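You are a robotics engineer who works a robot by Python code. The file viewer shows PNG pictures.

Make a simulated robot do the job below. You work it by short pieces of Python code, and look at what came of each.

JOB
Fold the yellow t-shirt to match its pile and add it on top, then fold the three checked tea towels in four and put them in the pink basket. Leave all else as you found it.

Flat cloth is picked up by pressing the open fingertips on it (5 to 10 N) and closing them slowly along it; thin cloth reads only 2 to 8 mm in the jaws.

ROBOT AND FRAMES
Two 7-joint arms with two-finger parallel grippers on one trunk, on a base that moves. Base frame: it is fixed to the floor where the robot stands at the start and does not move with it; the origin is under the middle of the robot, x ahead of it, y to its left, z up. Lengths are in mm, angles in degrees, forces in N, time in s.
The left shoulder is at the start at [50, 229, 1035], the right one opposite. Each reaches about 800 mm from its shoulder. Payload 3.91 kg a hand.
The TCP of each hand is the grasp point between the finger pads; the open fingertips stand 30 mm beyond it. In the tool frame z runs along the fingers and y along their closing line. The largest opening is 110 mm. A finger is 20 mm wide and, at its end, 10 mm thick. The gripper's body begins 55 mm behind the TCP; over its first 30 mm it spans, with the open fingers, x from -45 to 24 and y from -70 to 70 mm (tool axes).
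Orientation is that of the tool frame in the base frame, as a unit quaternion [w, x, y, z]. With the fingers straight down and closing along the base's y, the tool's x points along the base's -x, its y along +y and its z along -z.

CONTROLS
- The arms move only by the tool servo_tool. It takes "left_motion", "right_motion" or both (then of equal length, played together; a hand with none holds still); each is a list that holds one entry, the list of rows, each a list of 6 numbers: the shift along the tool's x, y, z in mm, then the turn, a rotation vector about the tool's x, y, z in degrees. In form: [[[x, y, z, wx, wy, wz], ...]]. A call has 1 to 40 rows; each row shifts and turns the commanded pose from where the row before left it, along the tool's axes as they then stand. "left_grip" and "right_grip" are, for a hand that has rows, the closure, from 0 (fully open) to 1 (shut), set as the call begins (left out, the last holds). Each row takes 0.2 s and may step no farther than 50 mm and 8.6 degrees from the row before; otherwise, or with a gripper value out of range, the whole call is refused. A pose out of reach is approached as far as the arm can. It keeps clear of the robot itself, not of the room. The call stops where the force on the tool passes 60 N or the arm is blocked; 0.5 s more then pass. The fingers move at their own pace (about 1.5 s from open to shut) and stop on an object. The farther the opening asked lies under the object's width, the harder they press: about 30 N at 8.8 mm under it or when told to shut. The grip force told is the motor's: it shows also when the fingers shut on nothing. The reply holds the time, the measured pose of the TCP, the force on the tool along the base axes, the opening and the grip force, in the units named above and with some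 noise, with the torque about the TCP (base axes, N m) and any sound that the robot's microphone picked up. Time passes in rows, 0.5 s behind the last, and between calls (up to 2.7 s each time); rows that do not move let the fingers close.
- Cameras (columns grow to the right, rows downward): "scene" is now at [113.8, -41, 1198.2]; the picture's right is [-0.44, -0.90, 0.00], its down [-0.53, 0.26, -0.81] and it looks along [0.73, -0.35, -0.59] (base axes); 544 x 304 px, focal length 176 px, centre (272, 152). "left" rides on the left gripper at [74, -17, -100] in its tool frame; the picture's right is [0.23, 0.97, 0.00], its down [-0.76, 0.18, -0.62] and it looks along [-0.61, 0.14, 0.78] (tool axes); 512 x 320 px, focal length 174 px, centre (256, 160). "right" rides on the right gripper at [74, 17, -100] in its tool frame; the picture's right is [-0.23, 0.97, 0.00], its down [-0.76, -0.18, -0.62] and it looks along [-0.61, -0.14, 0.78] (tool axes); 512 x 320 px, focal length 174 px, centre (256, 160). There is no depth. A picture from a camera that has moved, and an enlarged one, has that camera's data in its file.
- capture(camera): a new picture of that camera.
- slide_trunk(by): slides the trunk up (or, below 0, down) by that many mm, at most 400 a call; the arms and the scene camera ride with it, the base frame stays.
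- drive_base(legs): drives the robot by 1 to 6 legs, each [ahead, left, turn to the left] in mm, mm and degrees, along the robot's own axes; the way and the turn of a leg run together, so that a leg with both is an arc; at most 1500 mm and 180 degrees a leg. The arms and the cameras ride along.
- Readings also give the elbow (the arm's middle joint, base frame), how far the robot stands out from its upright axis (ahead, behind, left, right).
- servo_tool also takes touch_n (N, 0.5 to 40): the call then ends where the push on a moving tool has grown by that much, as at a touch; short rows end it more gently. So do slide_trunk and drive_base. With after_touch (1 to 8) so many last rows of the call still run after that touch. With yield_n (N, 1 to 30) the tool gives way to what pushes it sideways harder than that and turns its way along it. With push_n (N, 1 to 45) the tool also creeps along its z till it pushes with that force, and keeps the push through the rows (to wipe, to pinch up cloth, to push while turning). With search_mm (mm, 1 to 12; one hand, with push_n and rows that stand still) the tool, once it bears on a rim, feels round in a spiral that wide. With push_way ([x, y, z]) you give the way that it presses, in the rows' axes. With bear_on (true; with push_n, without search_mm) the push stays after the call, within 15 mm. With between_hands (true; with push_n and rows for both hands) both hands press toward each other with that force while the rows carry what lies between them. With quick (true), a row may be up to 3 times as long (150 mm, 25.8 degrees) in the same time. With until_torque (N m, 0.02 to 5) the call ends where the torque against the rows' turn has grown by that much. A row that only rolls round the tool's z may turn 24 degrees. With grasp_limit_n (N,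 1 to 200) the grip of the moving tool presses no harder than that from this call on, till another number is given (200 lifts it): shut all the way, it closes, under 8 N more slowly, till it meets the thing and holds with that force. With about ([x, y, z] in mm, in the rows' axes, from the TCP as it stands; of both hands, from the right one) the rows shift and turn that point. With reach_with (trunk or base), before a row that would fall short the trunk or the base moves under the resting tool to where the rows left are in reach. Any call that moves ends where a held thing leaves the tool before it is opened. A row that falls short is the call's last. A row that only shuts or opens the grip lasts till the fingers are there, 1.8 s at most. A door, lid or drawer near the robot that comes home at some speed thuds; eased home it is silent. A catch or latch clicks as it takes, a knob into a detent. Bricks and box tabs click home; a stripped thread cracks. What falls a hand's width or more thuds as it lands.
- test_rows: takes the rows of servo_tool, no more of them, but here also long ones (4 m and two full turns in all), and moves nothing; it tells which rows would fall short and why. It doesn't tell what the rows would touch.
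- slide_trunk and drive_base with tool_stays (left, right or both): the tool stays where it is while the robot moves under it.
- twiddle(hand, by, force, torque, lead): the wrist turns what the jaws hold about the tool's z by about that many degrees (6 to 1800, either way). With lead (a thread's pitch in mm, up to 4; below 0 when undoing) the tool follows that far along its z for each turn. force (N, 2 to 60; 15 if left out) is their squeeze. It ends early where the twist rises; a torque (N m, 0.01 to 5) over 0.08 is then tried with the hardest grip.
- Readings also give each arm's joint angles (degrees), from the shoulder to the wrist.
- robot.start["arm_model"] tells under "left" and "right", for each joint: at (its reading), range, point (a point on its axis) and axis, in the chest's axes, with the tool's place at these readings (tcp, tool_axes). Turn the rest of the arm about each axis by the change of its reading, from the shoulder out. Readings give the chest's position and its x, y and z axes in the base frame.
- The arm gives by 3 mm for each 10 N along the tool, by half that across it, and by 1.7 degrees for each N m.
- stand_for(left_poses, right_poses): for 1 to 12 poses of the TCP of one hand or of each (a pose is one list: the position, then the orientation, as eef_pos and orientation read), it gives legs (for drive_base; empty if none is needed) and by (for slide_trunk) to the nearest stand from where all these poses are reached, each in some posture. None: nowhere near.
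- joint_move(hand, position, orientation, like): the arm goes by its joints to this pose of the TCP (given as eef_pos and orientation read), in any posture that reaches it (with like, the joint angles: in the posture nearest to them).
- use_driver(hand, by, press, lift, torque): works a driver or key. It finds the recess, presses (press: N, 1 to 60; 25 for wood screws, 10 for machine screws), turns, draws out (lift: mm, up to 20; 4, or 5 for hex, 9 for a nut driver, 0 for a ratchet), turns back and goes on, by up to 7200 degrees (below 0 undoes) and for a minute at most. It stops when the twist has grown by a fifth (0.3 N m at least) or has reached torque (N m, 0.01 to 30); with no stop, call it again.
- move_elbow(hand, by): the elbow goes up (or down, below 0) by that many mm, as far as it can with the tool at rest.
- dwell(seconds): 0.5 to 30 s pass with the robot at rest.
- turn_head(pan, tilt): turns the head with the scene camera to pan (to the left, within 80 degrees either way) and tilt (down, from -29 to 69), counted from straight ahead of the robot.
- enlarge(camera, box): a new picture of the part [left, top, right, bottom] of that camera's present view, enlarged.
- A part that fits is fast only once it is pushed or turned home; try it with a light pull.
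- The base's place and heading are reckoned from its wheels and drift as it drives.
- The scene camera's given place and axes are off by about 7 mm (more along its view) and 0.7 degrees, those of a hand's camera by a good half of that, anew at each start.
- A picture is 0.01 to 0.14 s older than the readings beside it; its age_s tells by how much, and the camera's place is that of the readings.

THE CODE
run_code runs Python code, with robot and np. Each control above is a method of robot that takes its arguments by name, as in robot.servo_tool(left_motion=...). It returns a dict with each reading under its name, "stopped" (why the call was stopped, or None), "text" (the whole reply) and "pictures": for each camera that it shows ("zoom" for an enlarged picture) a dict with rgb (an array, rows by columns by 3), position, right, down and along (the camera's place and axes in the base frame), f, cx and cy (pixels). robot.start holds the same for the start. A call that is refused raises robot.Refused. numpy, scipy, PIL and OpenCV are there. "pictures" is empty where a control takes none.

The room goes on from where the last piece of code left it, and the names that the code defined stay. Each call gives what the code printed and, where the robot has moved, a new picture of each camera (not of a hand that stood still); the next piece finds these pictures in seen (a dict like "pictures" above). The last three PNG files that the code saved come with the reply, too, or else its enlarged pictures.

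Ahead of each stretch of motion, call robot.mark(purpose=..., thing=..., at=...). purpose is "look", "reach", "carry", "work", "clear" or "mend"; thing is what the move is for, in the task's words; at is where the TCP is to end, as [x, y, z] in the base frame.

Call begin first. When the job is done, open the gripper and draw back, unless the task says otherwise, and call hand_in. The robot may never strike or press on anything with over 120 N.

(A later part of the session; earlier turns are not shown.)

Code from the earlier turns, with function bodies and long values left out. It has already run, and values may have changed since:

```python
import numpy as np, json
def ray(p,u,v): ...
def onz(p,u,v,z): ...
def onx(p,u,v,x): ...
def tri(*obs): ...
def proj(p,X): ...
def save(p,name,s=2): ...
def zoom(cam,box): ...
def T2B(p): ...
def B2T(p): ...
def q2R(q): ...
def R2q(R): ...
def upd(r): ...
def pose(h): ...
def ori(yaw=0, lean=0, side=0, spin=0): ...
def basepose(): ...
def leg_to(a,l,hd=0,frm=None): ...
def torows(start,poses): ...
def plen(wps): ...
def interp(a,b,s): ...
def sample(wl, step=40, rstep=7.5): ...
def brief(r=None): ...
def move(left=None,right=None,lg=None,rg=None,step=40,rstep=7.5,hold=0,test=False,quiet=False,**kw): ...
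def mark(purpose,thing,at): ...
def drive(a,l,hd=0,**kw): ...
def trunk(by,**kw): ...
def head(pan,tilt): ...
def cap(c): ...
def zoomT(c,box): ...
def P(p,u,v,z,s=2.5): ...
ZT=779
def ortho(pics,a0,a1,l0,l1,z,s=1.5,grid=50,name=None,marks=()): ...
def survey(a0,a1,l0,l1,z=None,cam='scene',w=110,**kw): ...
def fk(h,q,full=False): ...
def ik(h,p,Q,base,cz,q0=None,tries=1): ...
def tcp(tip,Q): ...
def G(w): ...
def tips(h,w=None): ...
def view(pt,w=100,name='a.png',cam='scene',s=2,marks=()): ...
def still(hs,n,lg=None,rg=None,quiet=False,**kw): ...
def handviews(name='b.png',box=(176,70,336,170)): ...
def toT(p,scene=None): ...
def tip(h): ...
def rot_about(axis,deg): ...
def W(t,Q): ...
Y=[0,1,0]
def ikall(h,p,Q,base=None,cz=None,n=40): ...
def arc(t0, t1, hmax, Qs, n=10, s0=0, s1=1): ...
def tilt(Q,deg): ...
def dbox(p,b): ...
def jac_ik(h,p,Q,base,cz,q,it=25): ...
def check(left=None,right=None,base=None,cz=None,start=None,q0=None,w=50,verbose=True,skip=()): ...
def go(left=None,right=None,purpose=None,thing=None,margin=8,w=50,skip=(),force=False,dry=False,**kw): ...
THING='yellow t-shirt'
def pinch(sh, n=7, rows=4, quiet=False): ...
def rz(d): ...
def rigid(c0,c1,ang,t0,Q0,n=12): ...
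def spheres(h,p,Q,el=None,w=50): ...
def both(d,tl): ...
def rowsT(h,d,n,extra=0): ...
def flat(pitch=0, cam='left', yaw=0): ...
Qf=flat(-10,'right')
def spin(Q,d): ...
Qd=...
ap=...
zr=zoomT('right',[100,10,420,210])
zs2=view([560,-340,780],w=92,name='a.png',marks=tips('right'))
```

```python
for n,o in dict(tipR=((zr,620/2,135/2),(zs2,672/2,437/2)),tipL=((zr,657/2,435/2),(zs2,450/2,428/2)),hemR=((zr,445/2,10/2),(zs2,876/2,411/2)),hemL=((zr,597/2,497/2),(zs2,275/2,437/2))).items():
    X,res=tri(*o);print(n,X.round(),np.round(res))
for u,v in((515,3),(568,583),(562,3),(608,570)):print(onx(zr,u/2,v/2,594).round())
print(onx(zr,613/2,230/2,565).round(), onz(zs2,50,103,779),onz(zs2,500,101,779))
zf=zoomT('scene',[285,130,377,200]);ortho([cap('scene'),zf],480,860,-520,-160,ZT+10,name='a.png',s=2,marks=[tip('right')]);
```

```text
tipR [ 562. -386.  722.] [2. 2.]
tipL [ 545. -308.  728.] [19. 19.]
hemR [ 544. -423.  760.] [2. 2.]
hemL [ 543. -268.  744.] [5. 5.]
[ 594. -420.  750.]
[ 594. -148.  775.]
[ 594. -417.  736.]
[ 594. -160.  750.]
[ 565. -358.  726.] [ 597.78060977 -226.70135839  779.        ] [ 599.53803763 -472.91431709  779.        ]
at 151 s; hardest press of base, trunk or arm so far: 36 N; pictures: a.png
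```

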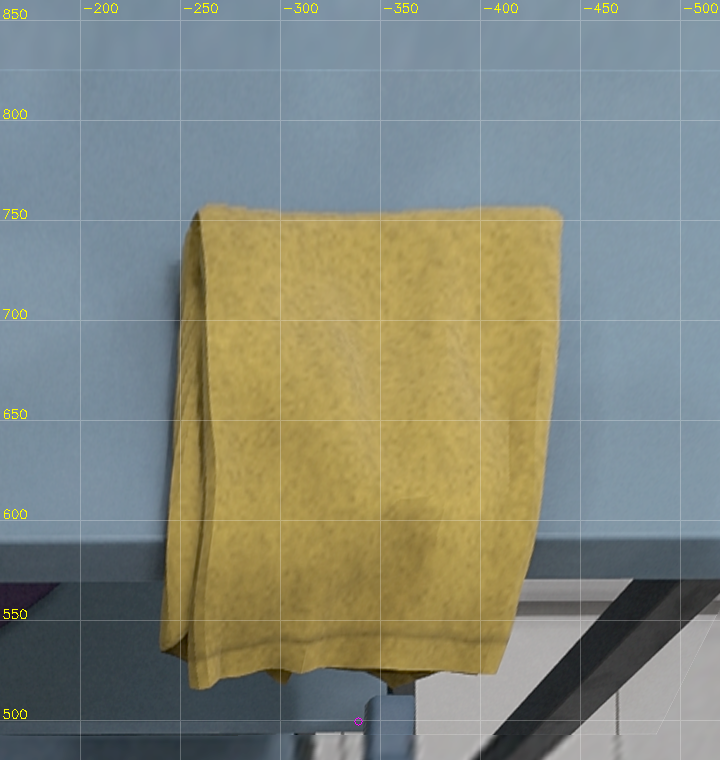

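```python
go(right=[W([560,-340,757],Qf),W([602,-340,762],Qf),W([582,-340,784],Qf)],purpose='reach',w=100,step=20,touch_n=8,quiet=True)
still(['right'],2,rg=1.0,grasp_limit_n=25)
zr=zoomT('right',[100,10,420,210]);save((255*(np.asarray(zr['rgb'])/255.)**0.6),'b.png',2)
zs2=view([600,-340,780],w=110,name='a.png')
```

```text
check n=6 [] ik {'r': (0, [48, 45, -107, 111, -62, -89, 28])}
t 159.6
 l [471.7  45.3 928.2] z->[ 0.11 -0.13 -0.99] F[ 0.1 -0.3  0.1] w75.7 g0 j[ 84  62 -71 128  93 -94  21]
 r [ 552.4 -340.4  778.7] z->[ 0.98 -0.    0.17] F[-0.1 -0.1 -0.3] w5.1 g24 j[  47   45 -105  110  -62  -88   28]
 base [ 103.5 -161.3    0. ] chest z 1057
 right joints allow a turn about the tool's z of: [150.0, -220.0] | hardest press of base, trunk or arm so far: 36 N | stops so far: 1
at 160 s; hardest press of base, trunk or arm so far: 36 N; pictures: scene, right, b.png, a.png
```

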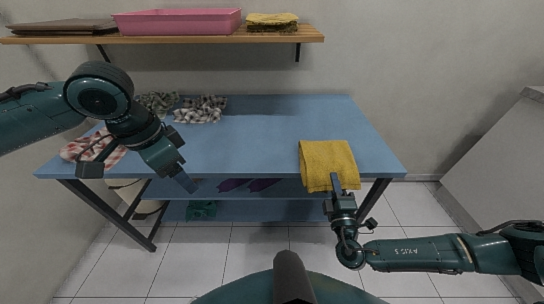

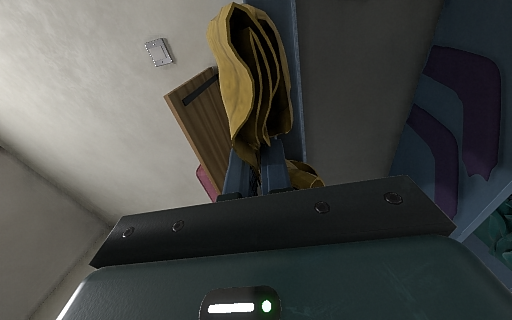

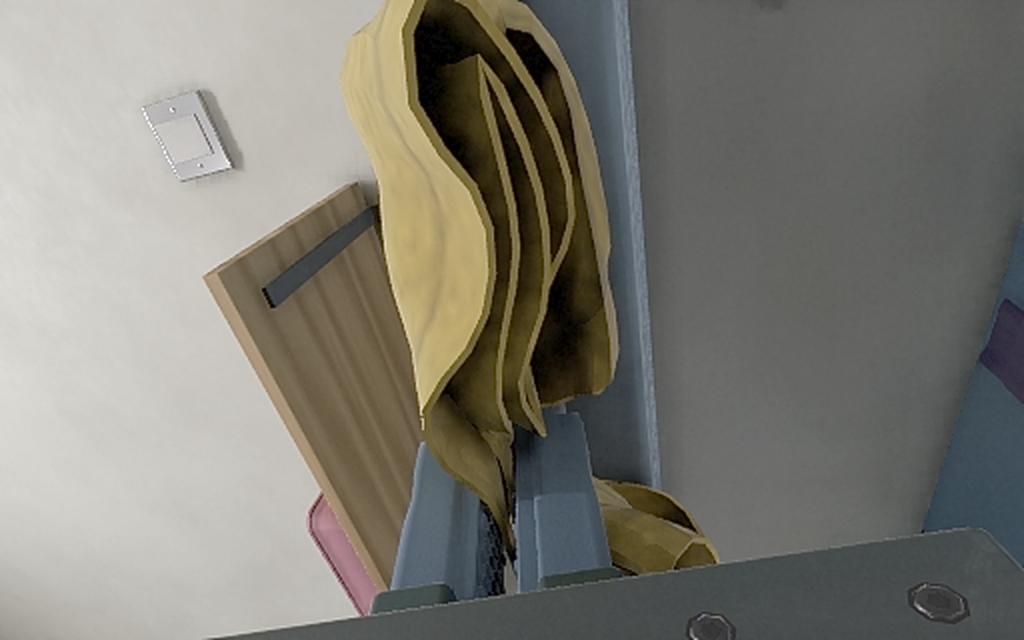

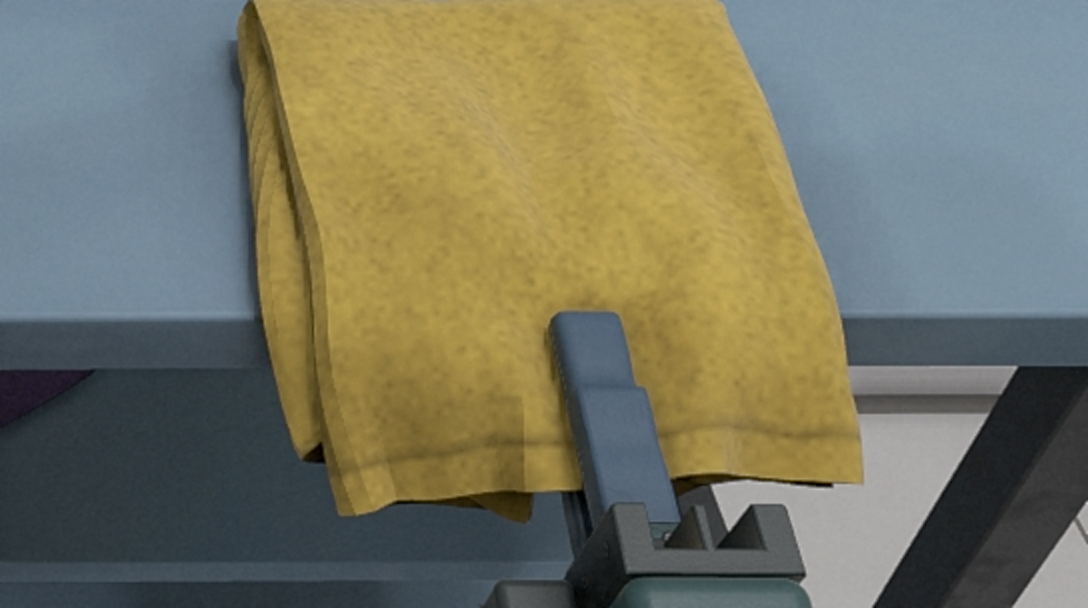

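```python
zr=zoomT('right',[228,95,332,195]);save((255*(np.asarray(zr['rgb'])/255.)**0.5),'b.png',2.4)
zl=view([560,-330,770],w=90,cam='left',name='c.png')
```

```text
at 160 s; hardest press of base, trunk or arm so far: 36 N; pictures: b.png, c.png
```

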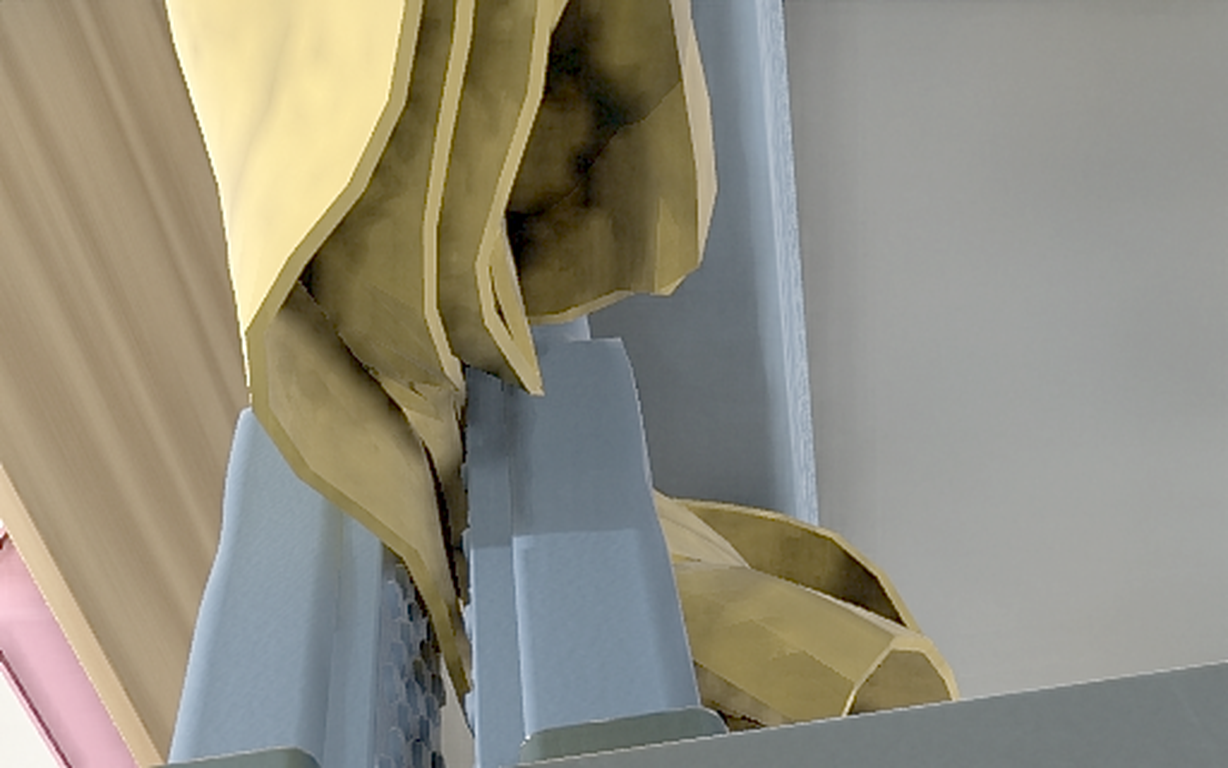

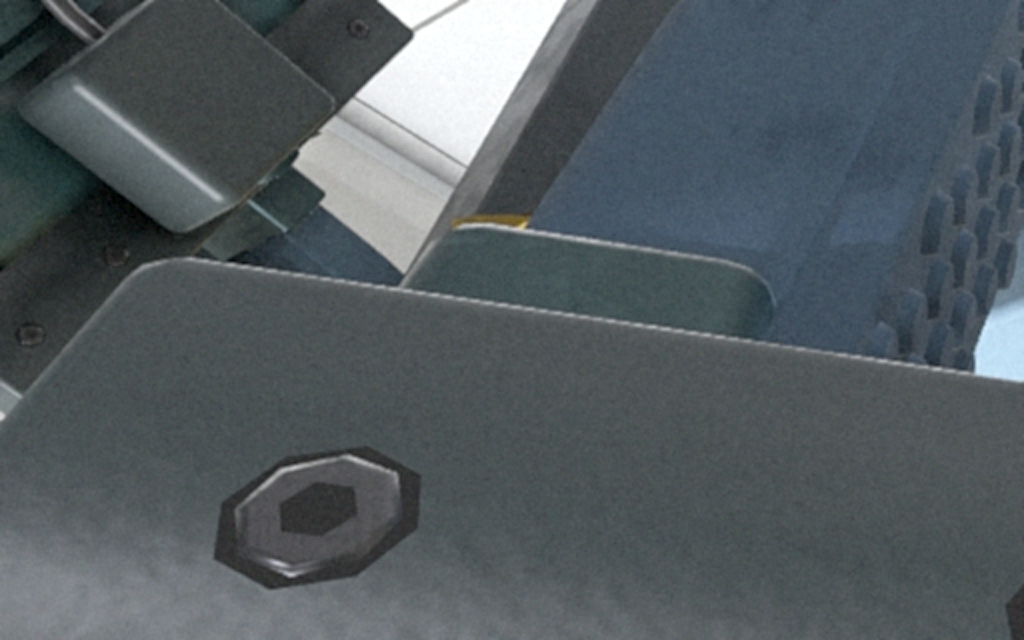

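```python
go(right=[W([588,-340,815],flat(5,'right')),W([608,-340,850],flat(22,'right'))],purpose='carry',w=6,step=15,rstep=6)
zr=zoomT('right',[100,10,420,210]);save((255*(np.asarray(zr['rgb'])/255.)**0.6),'b.png',2)
zs2=view([640,-340,800],w=110,name='a.png')
```

```text
check n=5 [] ik {'r': (0, [66, 54, -92, 132, -4, -78, 2])}
t 161.4
 l [471.7  45.3 928.2] z->[ 0.11 -0.13 -0.99] F[ 0.  -0.1  0.1] w75.7 g0 j[ 84  62 -71 128  93 -94  21]
 r [ 580.5 -339.5  861.2] z->[ 0.93  0.   -0.38] F[-0.  -0.2 -0.5] w4.9 g23 j[ 66  54 -92 132  -4 -78   2]
 base [ 103.5 -161.3    0. ] chest z 1057
 right joints allow a turn about the tool's z of: [250.0, -210.0] | hardest press of base, trunk or arm so far: 36 N | stops so far: 1
at 162 s; hardest press of base, trunk or arm so far: 36 N; pictures: scene, right, b.png, a.png
```

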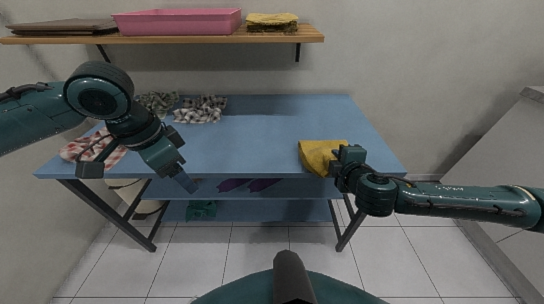

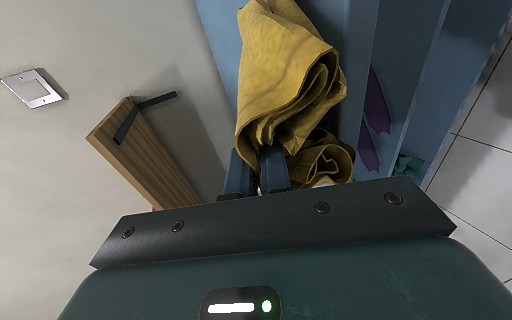

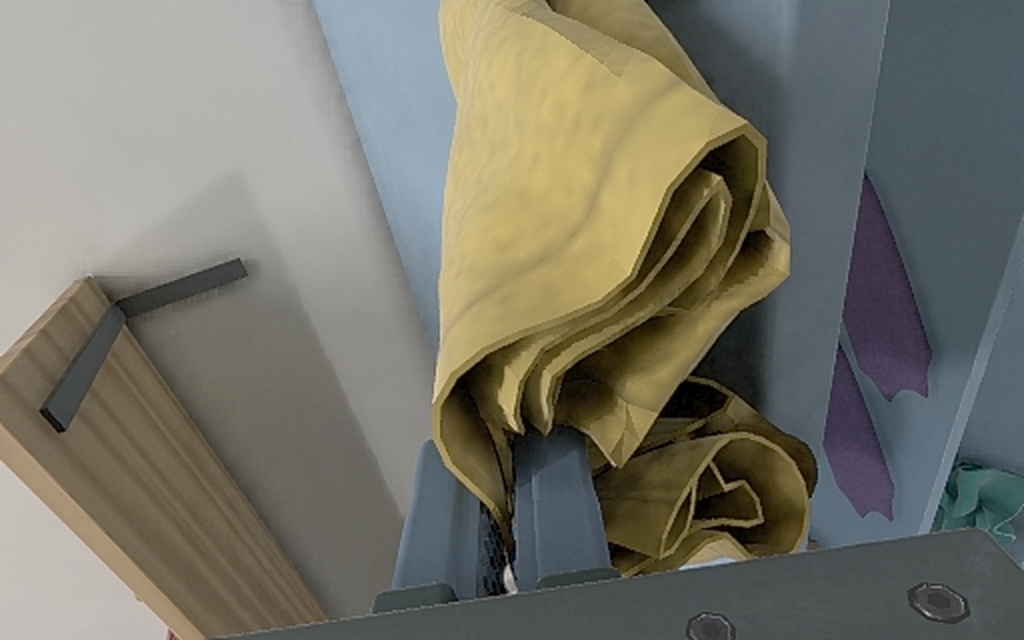

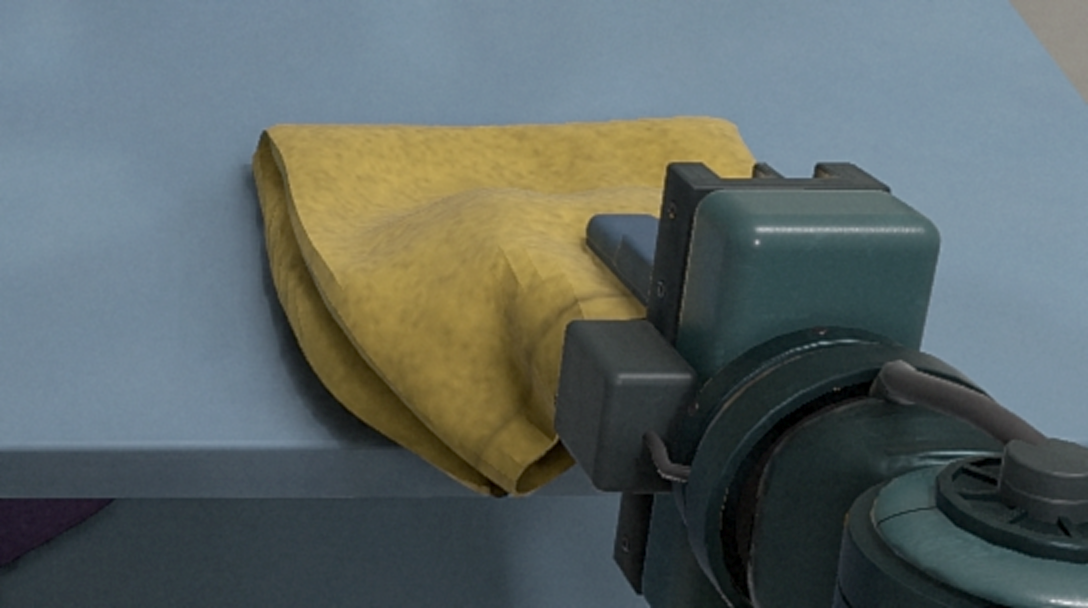

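```python
go(right=[W([650,-340,915],flat(55,'right')),W([690,-340,965],flat(82,'right')),W([695,-340,985],flat(85,'right'))],purpose='carry',w=6,step=20,rstep=6,hold=2)
zr=zoomT('right',[60,0,460,250]);save((255*(np.asarray(zr['rgb'])/255.)**0.6),'b.png',2)
zs2=view([690,-340,900],w=130,name='a.png')
```

```text
check n=10 [] ik {'r': (0, [99, 24, -77, 61, 86, -105, -53])}
t 165.5
 l [471.8  45.2 928.2] z->[ 0.11 -0.13 -0.99] F[-0.2 -0.2  0.1] w75.7 g0 j[ 84  62 -71 128  93 -94  21]
 r [ 692.6 -340.  1015.1] z->[ 0.09 -0.   -1.  ] F[-0.1 -0.1 -0.4] w4.5 g22 j[  99   24  -76   61   85 -105  -53]
 base [ 103.5 -161.3    0. ] chest z 1057
 right joints allow a turn about the tool's z of: [220.0, -110.0] | hardest press of base, trunk or arm so far: 36 N | stops so far: 1
at 166 s; hardest press of base, trunk or arm so far: 36 N; pictures: scene, right, b.png, a.png
```

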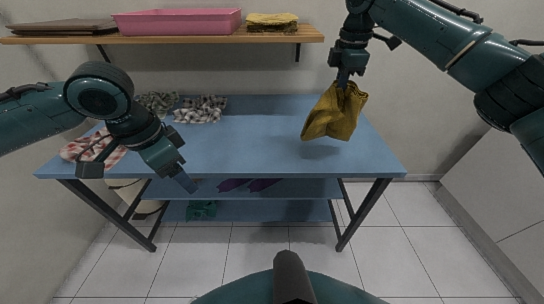

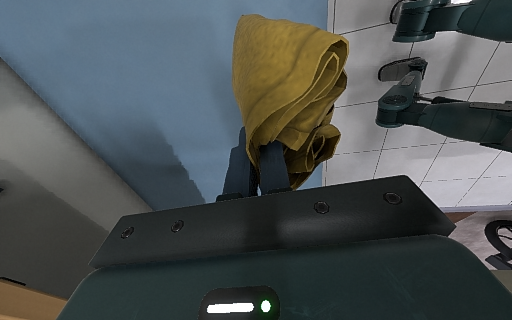

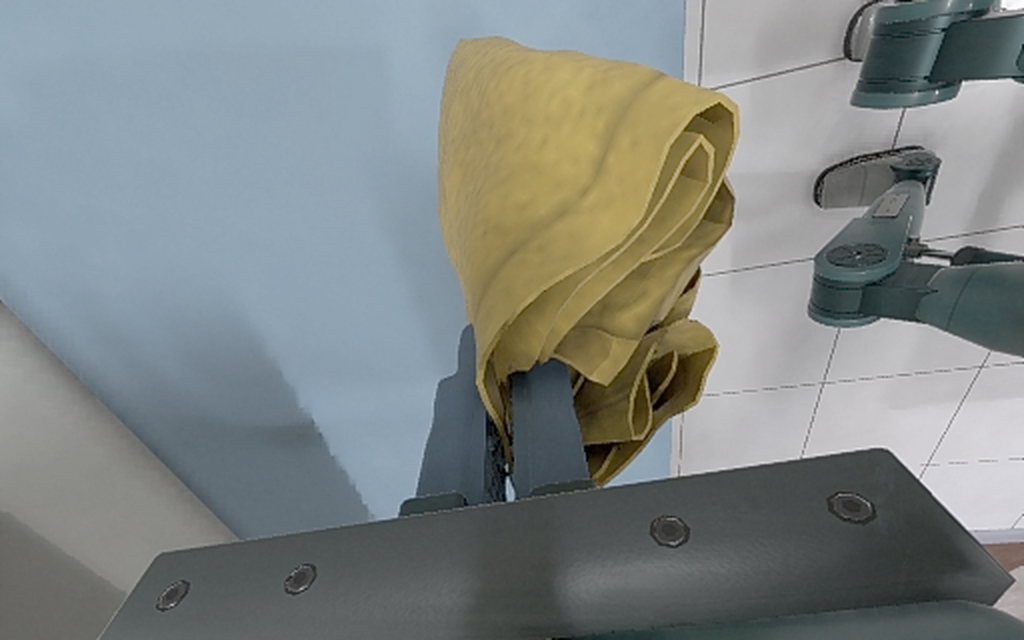

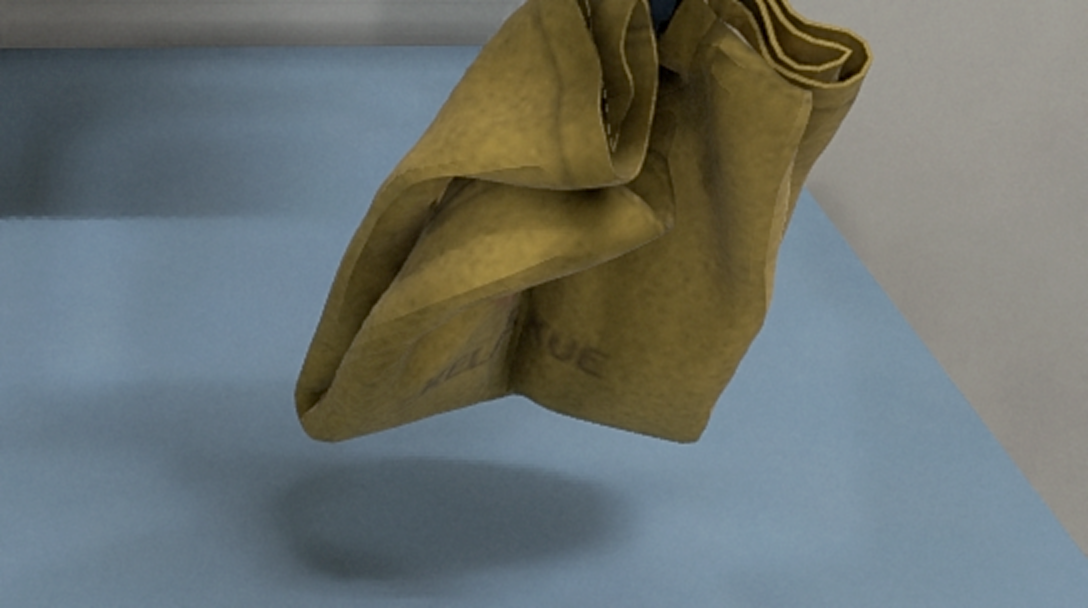

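```python
Qd=flat(85,'right')
sp=[W([700,-340,995],spin(Qd,k)) for k in(60,120,180)]
lay=[W([790,-340,990],flat(58,'left')),W([785,-340,955],flat(55,'left')),W([720,-340,885],flat(48,'left')),W([660,-340,830],flat(42,'left')),W([620,-340,803],flat(38,'left')),W([590,-340,800],flat(35,'left'))]
go(right=sp+lay,dry=True,w=6,step=50,rstep=8.5)
```

```text
check n=42 [] ik {'r': (0, [53, 53, -79, 130, 7, -78, 172])}
at 167 s; hardest press of base, trunk or arm so far: 36 N; pictures: scene
```

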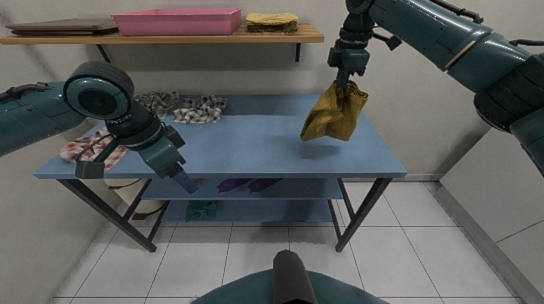

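```python
go(right=sp,purpose='carry',w=6,step=30,rstep=8.4,quiet=True)
go(right=lay[:3],purpose='carry',w=6,step=22,rstep=6,hold=1)
zr=zoomT('right',[60,0,460,250]);save((255*(np.asarray(zr['rgb'])/255.)**0.6),'b.png',2)
zs2=view([760,-340,830],w=110,name='a.png')
```

```text
check n=26 [] ik {'r': (0, [98, 22, -71, 58, 81, -108, 125])}
 check n=10 [] ik {'r': (0, [82, 42, -81, 100, 48, -73, 152])}
t 174.1
 l [471.7  45.3 928.3] z->[ 0.11 -0.13 -0.99] F[ 0.1 -0.3  0.2] w75.7 g0 j[ 84  62 -71 128  93 -94  21]
 r [ 698.8 -340.1  907.9] z->[ 0.66  0.   -0.75] F[ 0.3 -0.3 -0.1] w4.2 g21 j[ 82  41 -81 100  49 -73 151]
 base [ 103.5 -161.3    0. ] chest z 1057
 right joints allow a turn about the tool's z of: [90.0, -350.0] | hardest press of base, trunk or arm so far: 36 N | stops so far: 1
at 175 s; hardest press of base, trunk or arm so far: 36 N; pictures: scene, right, b.png, a.png
```

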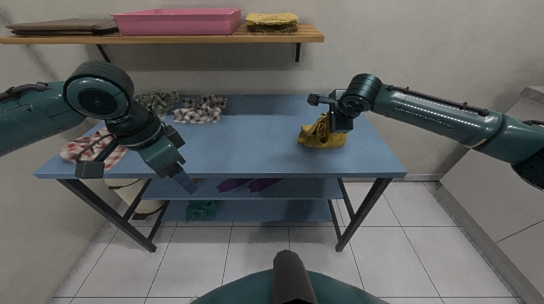

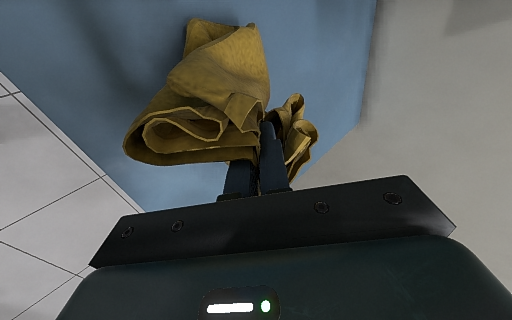

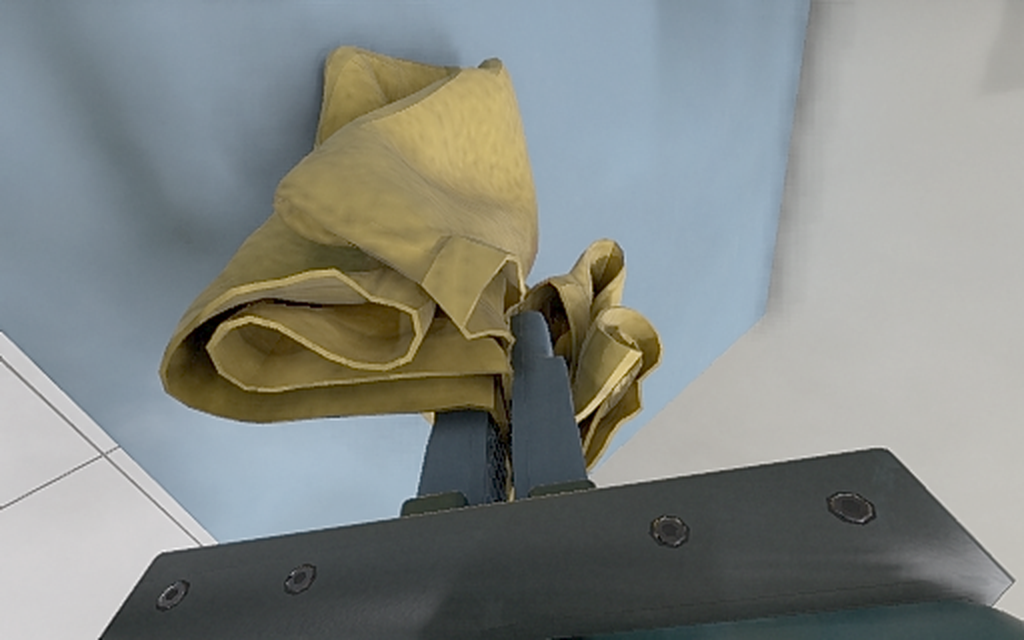

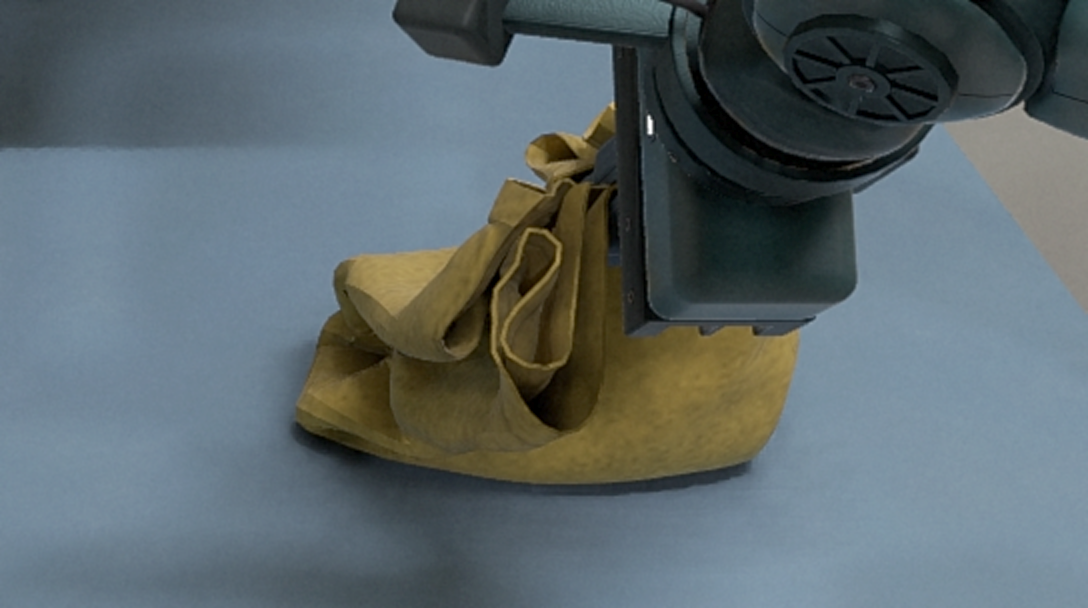

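```python
lay2=[W([655,-340,860],flat(42,'left')),W([610,-340,835],flat(38,'left')),W([585,-340,803],flat(35,'left'))]
go(right=lay2,purpose='carry',w=6,step=15,rstep=6,hold=1)
zr=zoomT('right',[60,0,460,250]);save((255*(np.asarray(zr['rgb'])/255.)**0.6),'b.png',2)
zs2=view([660,-340,800],w=110,name='a.png')
```

```text
check n=7 [] ik {'r': (0, [53, 53, -79, 132, 7, -79, 172])}
t 180.2
 l [471.8  45.4 928.2] z->[ 0.11 -0.13 -0.99] F[-0.2 -0.4  0.1] w75.7 g0 j[ 84  62 -71 128  93 -94  21]
 r [ 561.4 -339.5  819.8] z->[ 0.82 -0.   -0.57] F[ 0.2 -0.   0.1] w4.2 g21 j[ 37  49 -61 131   4 -80 161]
 base [ 103.5 -161.3    0. ] chest z 1057
 right joints allow a turn about the tool's z of: [70.0, -360.0] | hardest press of base, trunk or arm so far: 36 N | stops so far: 1
at 181 s; hardest press of base, trunk or arm so far: 36 N; pictures: scene, right, b.png, a.png
```

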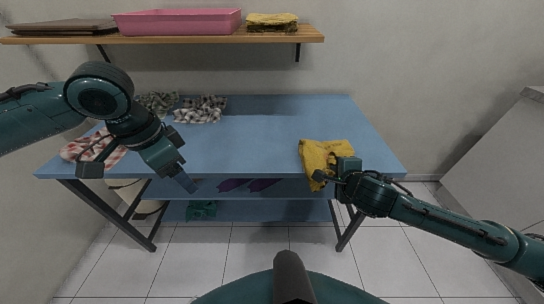

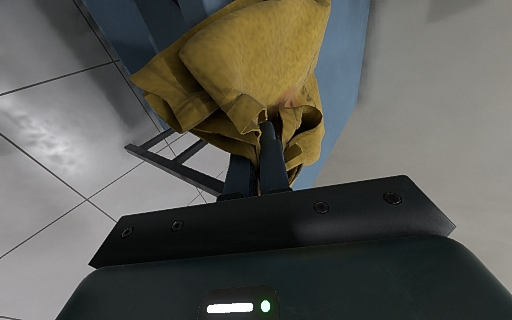

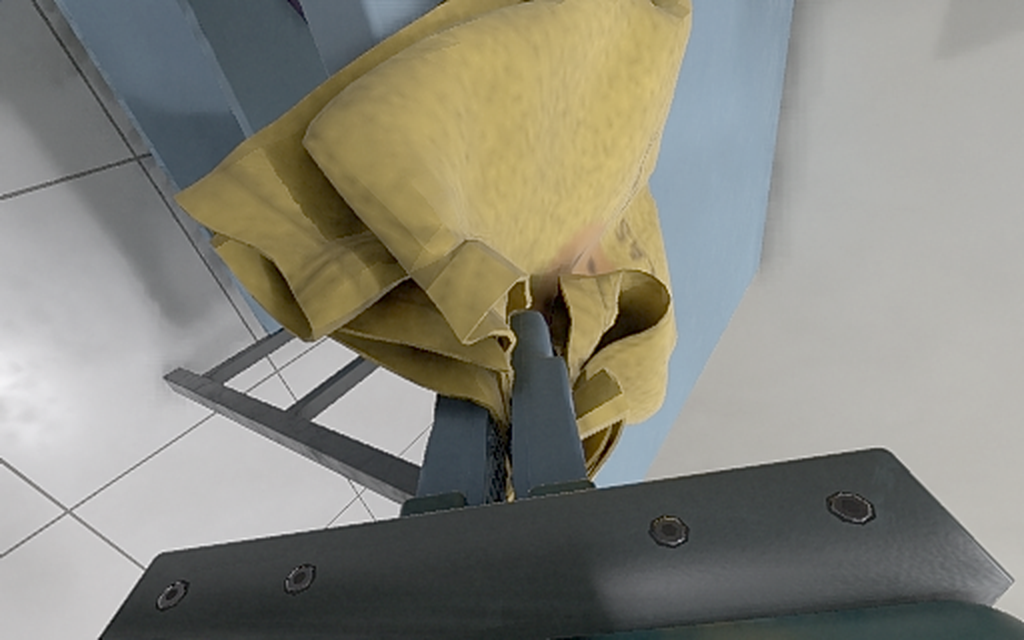

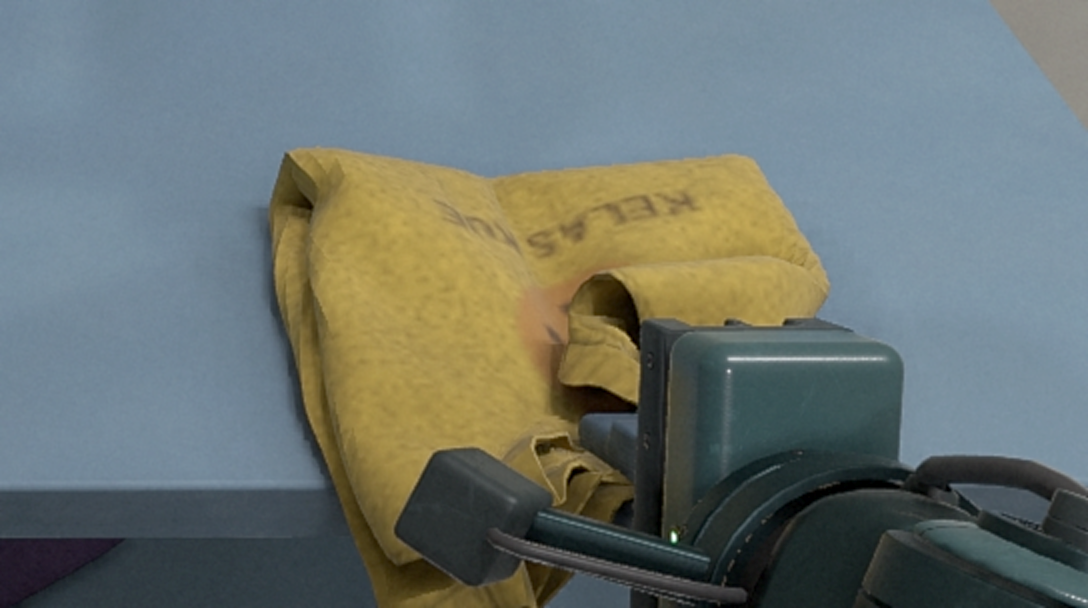

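```python
Qc=pose('right')[1];t=tip('right')
mark('clear',THING,[520,-400,900])
move(right=[W(t+[-3,0,0],Qc),W(t+[-12,0,0],Qc)],rg=G(36),step=4,grasp_limit_n=200,quiet=True)
go(right=[W([520,-340,795],flat(35,'left')),W([500,-345,800],flat(42,'left')),W([540,-440,870],ori(-45,15)),W([600,-480,880],ori(0,5))],purpose='clear',w=36,step=35,rstep=8.4)
zs2=view([660,-340,800],w=92,name='a.png')
pics1=survey(480,860,-520,-160,name='b.png',s=2,z=ZT+10)
```

```text
check n=19 [] ik {'r': (6, [67, 53, -50, 96, 75, -108, 35])}
  right hand would fall short: row 3 (row 3: joint 4 at its end (1 is at the shoulder); short by 9.0 mm and 4.0 degrees; another posture of the arm reaches the last pose; with reach_with the robot looks for a place from which the rows are in reach)
Traceback (most recent call last):
  File "code68", line 5, in <module>
    go(right=[W([520,-340,795],flat(35,'left')),W([500,-345,800],flat(42,'left')),W([540,-440,870],ori(-45,15)),W([600,-480,880],ori(0,5))],purpose='clear',w=36,step=35,rstep=8.4)
    ~~^^^^^^^^^^^^^^^^^^^^^^^^^^^^^^^^^^^^^^^^^^^^^^^^^^^^^^^^^^^^^^^^^^^^^^^^^^^^^^^^^^^^^^^^^^^^^^^^^^^^^^^^^^^^^^^^^^^^^^^^^^^^^^^^^^^^^^^^^^^^^^^^^^^^^^^^^^^^^^^^^^^^^^^^^^^^^
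  File "code31", line 65, in go
    if not(ok or force): raise RuntimeError('not moved: clearance %.0f'%m)
                         ^^^^^^^^^^^^^^^^^^^^^^^^^^^^^^^^^^^^^^^^^^^^^^^^^
RuntimeError: not moved: clearance 132
at 182 s; hardest press of base, trunk or arm so far: 36 N; pictures: scene, right
```

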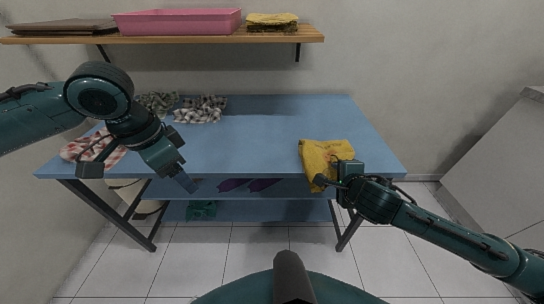

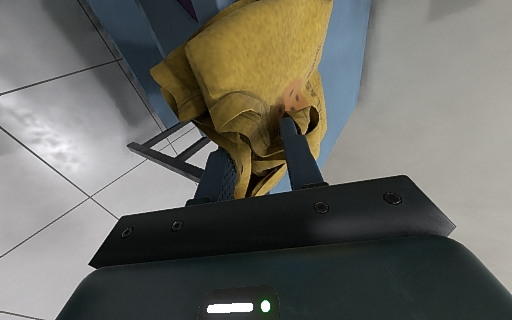

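```python
go(right=[W([545,-340,785],flat(32,'left')),W([508,-342,770],flat(32,'left')),W([505,-400,785],flat(65,'left',15)),W([560,-470,865],ori(-35,10)),W([610,-480,880],ori(0,5))],purpose='clear',w=36,step=35,rstep=8.4)
zs2=view([660,-340,800],w=92,name='a.png')
pics1=survey(480,860,-520,-160,name='b.png',s=2,z=ZT+10)
```

```text
check n=20 [] ik {'r': (0, [70, 52, -54, 93, 75, -106, 34])}
t 185.9
 l [471.7  45.3 928.3] z->[ 0.11 -0.13 -0.99] F[-0.2 -0.3  0.1] w75.7 g0 j[ 84  62 -71 128  93 -94  21]
 r [ 608.  -479.4  910.4] z->[ 0.09  0.   -1.  ] F[-0.3 -0.2  0. ] w36.1 g0 j[  71   52  -55   92   76 -105   34]
 base [ 103.5 -161.3    0. ] chest z 1057
 right joints allow a turn about the tool's z of: [140.0, -200.0] | hardest press of base, trunk or arm so far: 36 N | stops so far: 1
at 186 s; hardest press of base, trunk or arm so far: 36 N; pictures: scene, right, a.png, b.png
```

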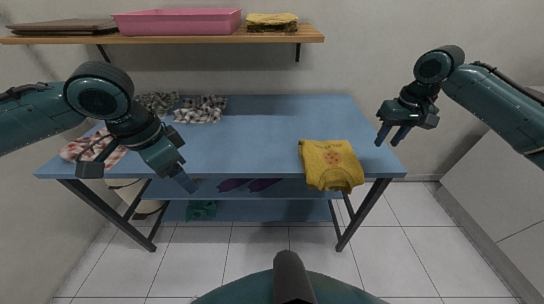

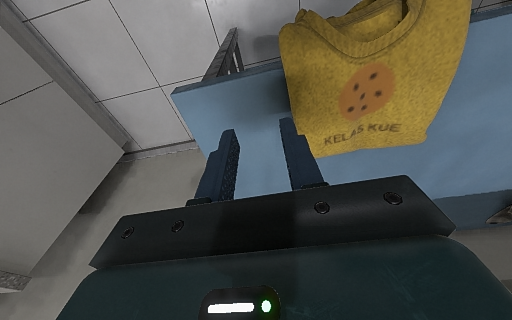

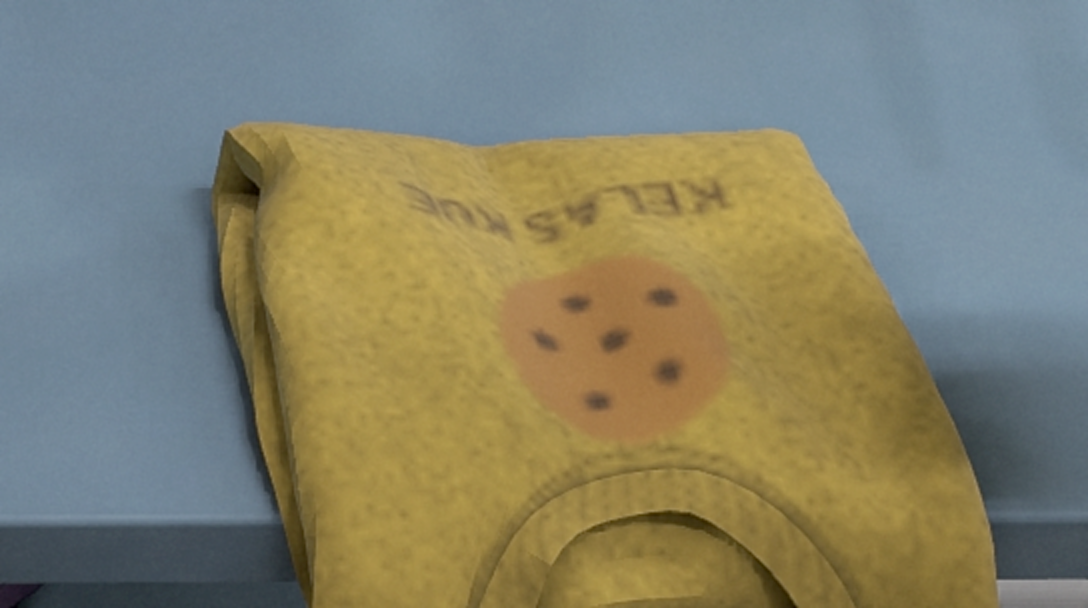

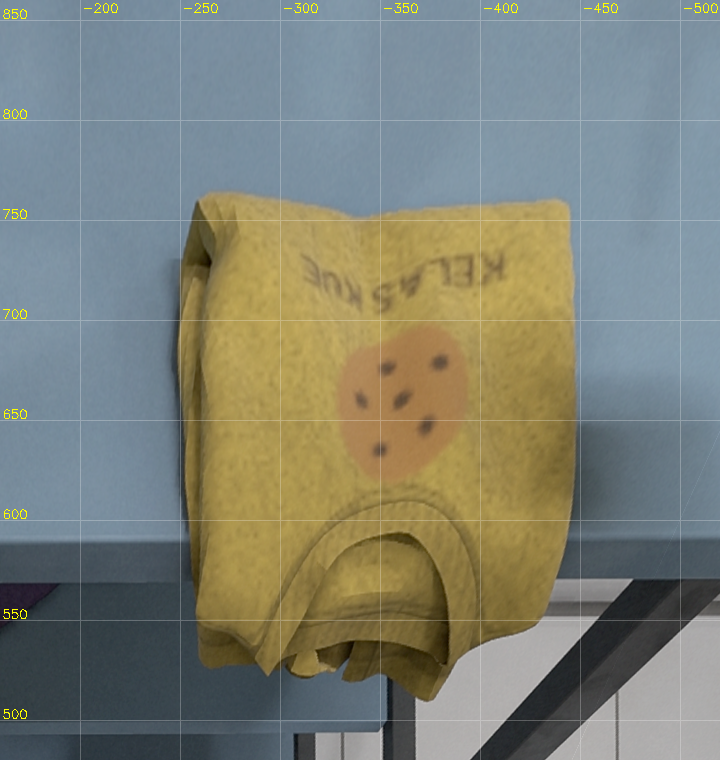

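```python
mark('reach',THING,[470,-343,755])
drive(55,-343,0)
QfL,QfR=flat(-10,'left',-13),flat(-10,'right',13)
apL=[W([440,-190,800],flat(60,'left',-25)),W([470,-255,740],flat(20,'left',-20)),W([495,-260,750],QfL)]
apR=[W([490,-520,800],flat(65,'right',35)),W([470,-431,740],flat(20,'right',20)),W([495,-426,750],QfR)]
print(go(apL,apR,dry=True,w=100))
def pair(a,z,pitch,c=-343,hw=59): return W([a,c+hw,z],rot_about(Y,pitch+10)@QfL),W([a,c-hw,z],rot_about(Y,pitch+10)@QfR)
P_=[pair(602,758,-10),pair(582,784,-10),pair(610,850,20),pair(650,920,55)]
print(go(apL+[p[0] for p in P_],apR+[p[1] for p in P_],dry=True,w=100,step=50,rstep=8.5))
```

```text
t 188.2
 l [ 424.5 -140.6  928.3] z->[ 0.11 -0.13 -0.99] F[-0.3 -0.2  0.2] w75.7 g0 j[ 84  62 -71 128  93 -94  21]
 r [ 558.4 -665.8  910.4] z->[ 0.09  0.   -1.  ] F[-0.1 -0.   0.2] w36.1 g0 j[  71   52  -55   93   76 -105   34]
 base [  53.4 -345.     0. ] chest z 1057
 hardest press of base, trunk or arm so far: 36 N | stops so far: 1
 check n=30 [] ik {'l': (0, [31, 38, -94, 106, -77, -74, 25]), 'r': (0, [12, 35, -70, 105, -88, -58, 23])}
True
 check n=45 [] ik {'l': (0, [78, 28, -67, 95, 56, -80, -30]), 'r': (0, [64, 19, -47, 95, 42, -92, -40])}
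True
at 188 s; hardest press of base, trunk or arm so far: 36 N; pictures: scene, right, left
```

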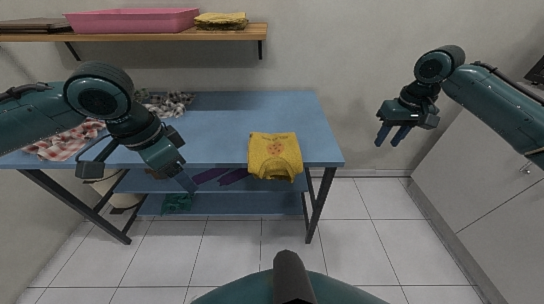

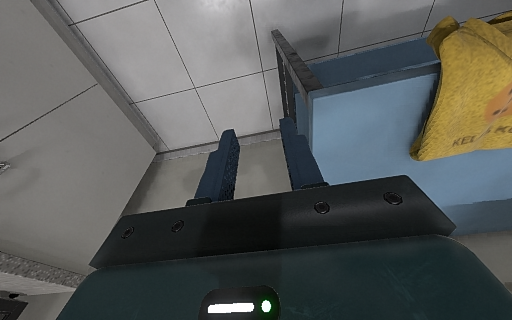

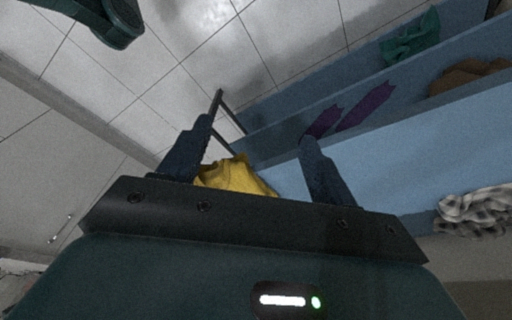

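```python
go(apL,apR,'reach',w=100,lg=G(104),rg=G(104),rstep=8.4,hold=1)
zr=zoomT('right',[100,10,420,210]);save((255*(np.asarray(zr['rgb'])/255.)**0.6),'c.png',2)
zl=zoomT('left',[100,10,420,210]);save((255*(np.asarray(zl['rgb'])/255.)**0.6),'b.png',2)
zs2=view([590,-340,780],w=92,name='a.png',marks=tips('right')+tips('left'))
```

```text
check n=30 [] ik {'l': (0, [31, 38, -94, 106, -77, -74, 25]), 'r': (0, [12, 35, -70, 105, -88, -58, 23])}
t 194.4
 l [ 467.1 -252.2  744.9] z->[ 0.96 -0.23  0.17] F[ 1.7 -0.6  1.3] w103.7 g0 j[ 31  38 -94 106 -77 -74  26]
 r [ 465.9 -431.7  745.6] z->[0.96 0.22 0.17] F[-0.4 -0.3 -0.3] w103.7 g0 j[ 12  34 -71 105 -87 -58  22]
 base [  53.3 -345.2    0. ] chest z 1057
 left joints allow a turn about the tool's z of: [200.0, -140.0] | right joints allow a turn about the tool's z of: [150.0, -190.0] | hardest press of base, trunk or arm so far: 36 N | stops so far: 1
at 194 s; hardest press of base, trunk or arm so far: 36 N; pictures: scene, right, left, c.png, b.png, a.png
```

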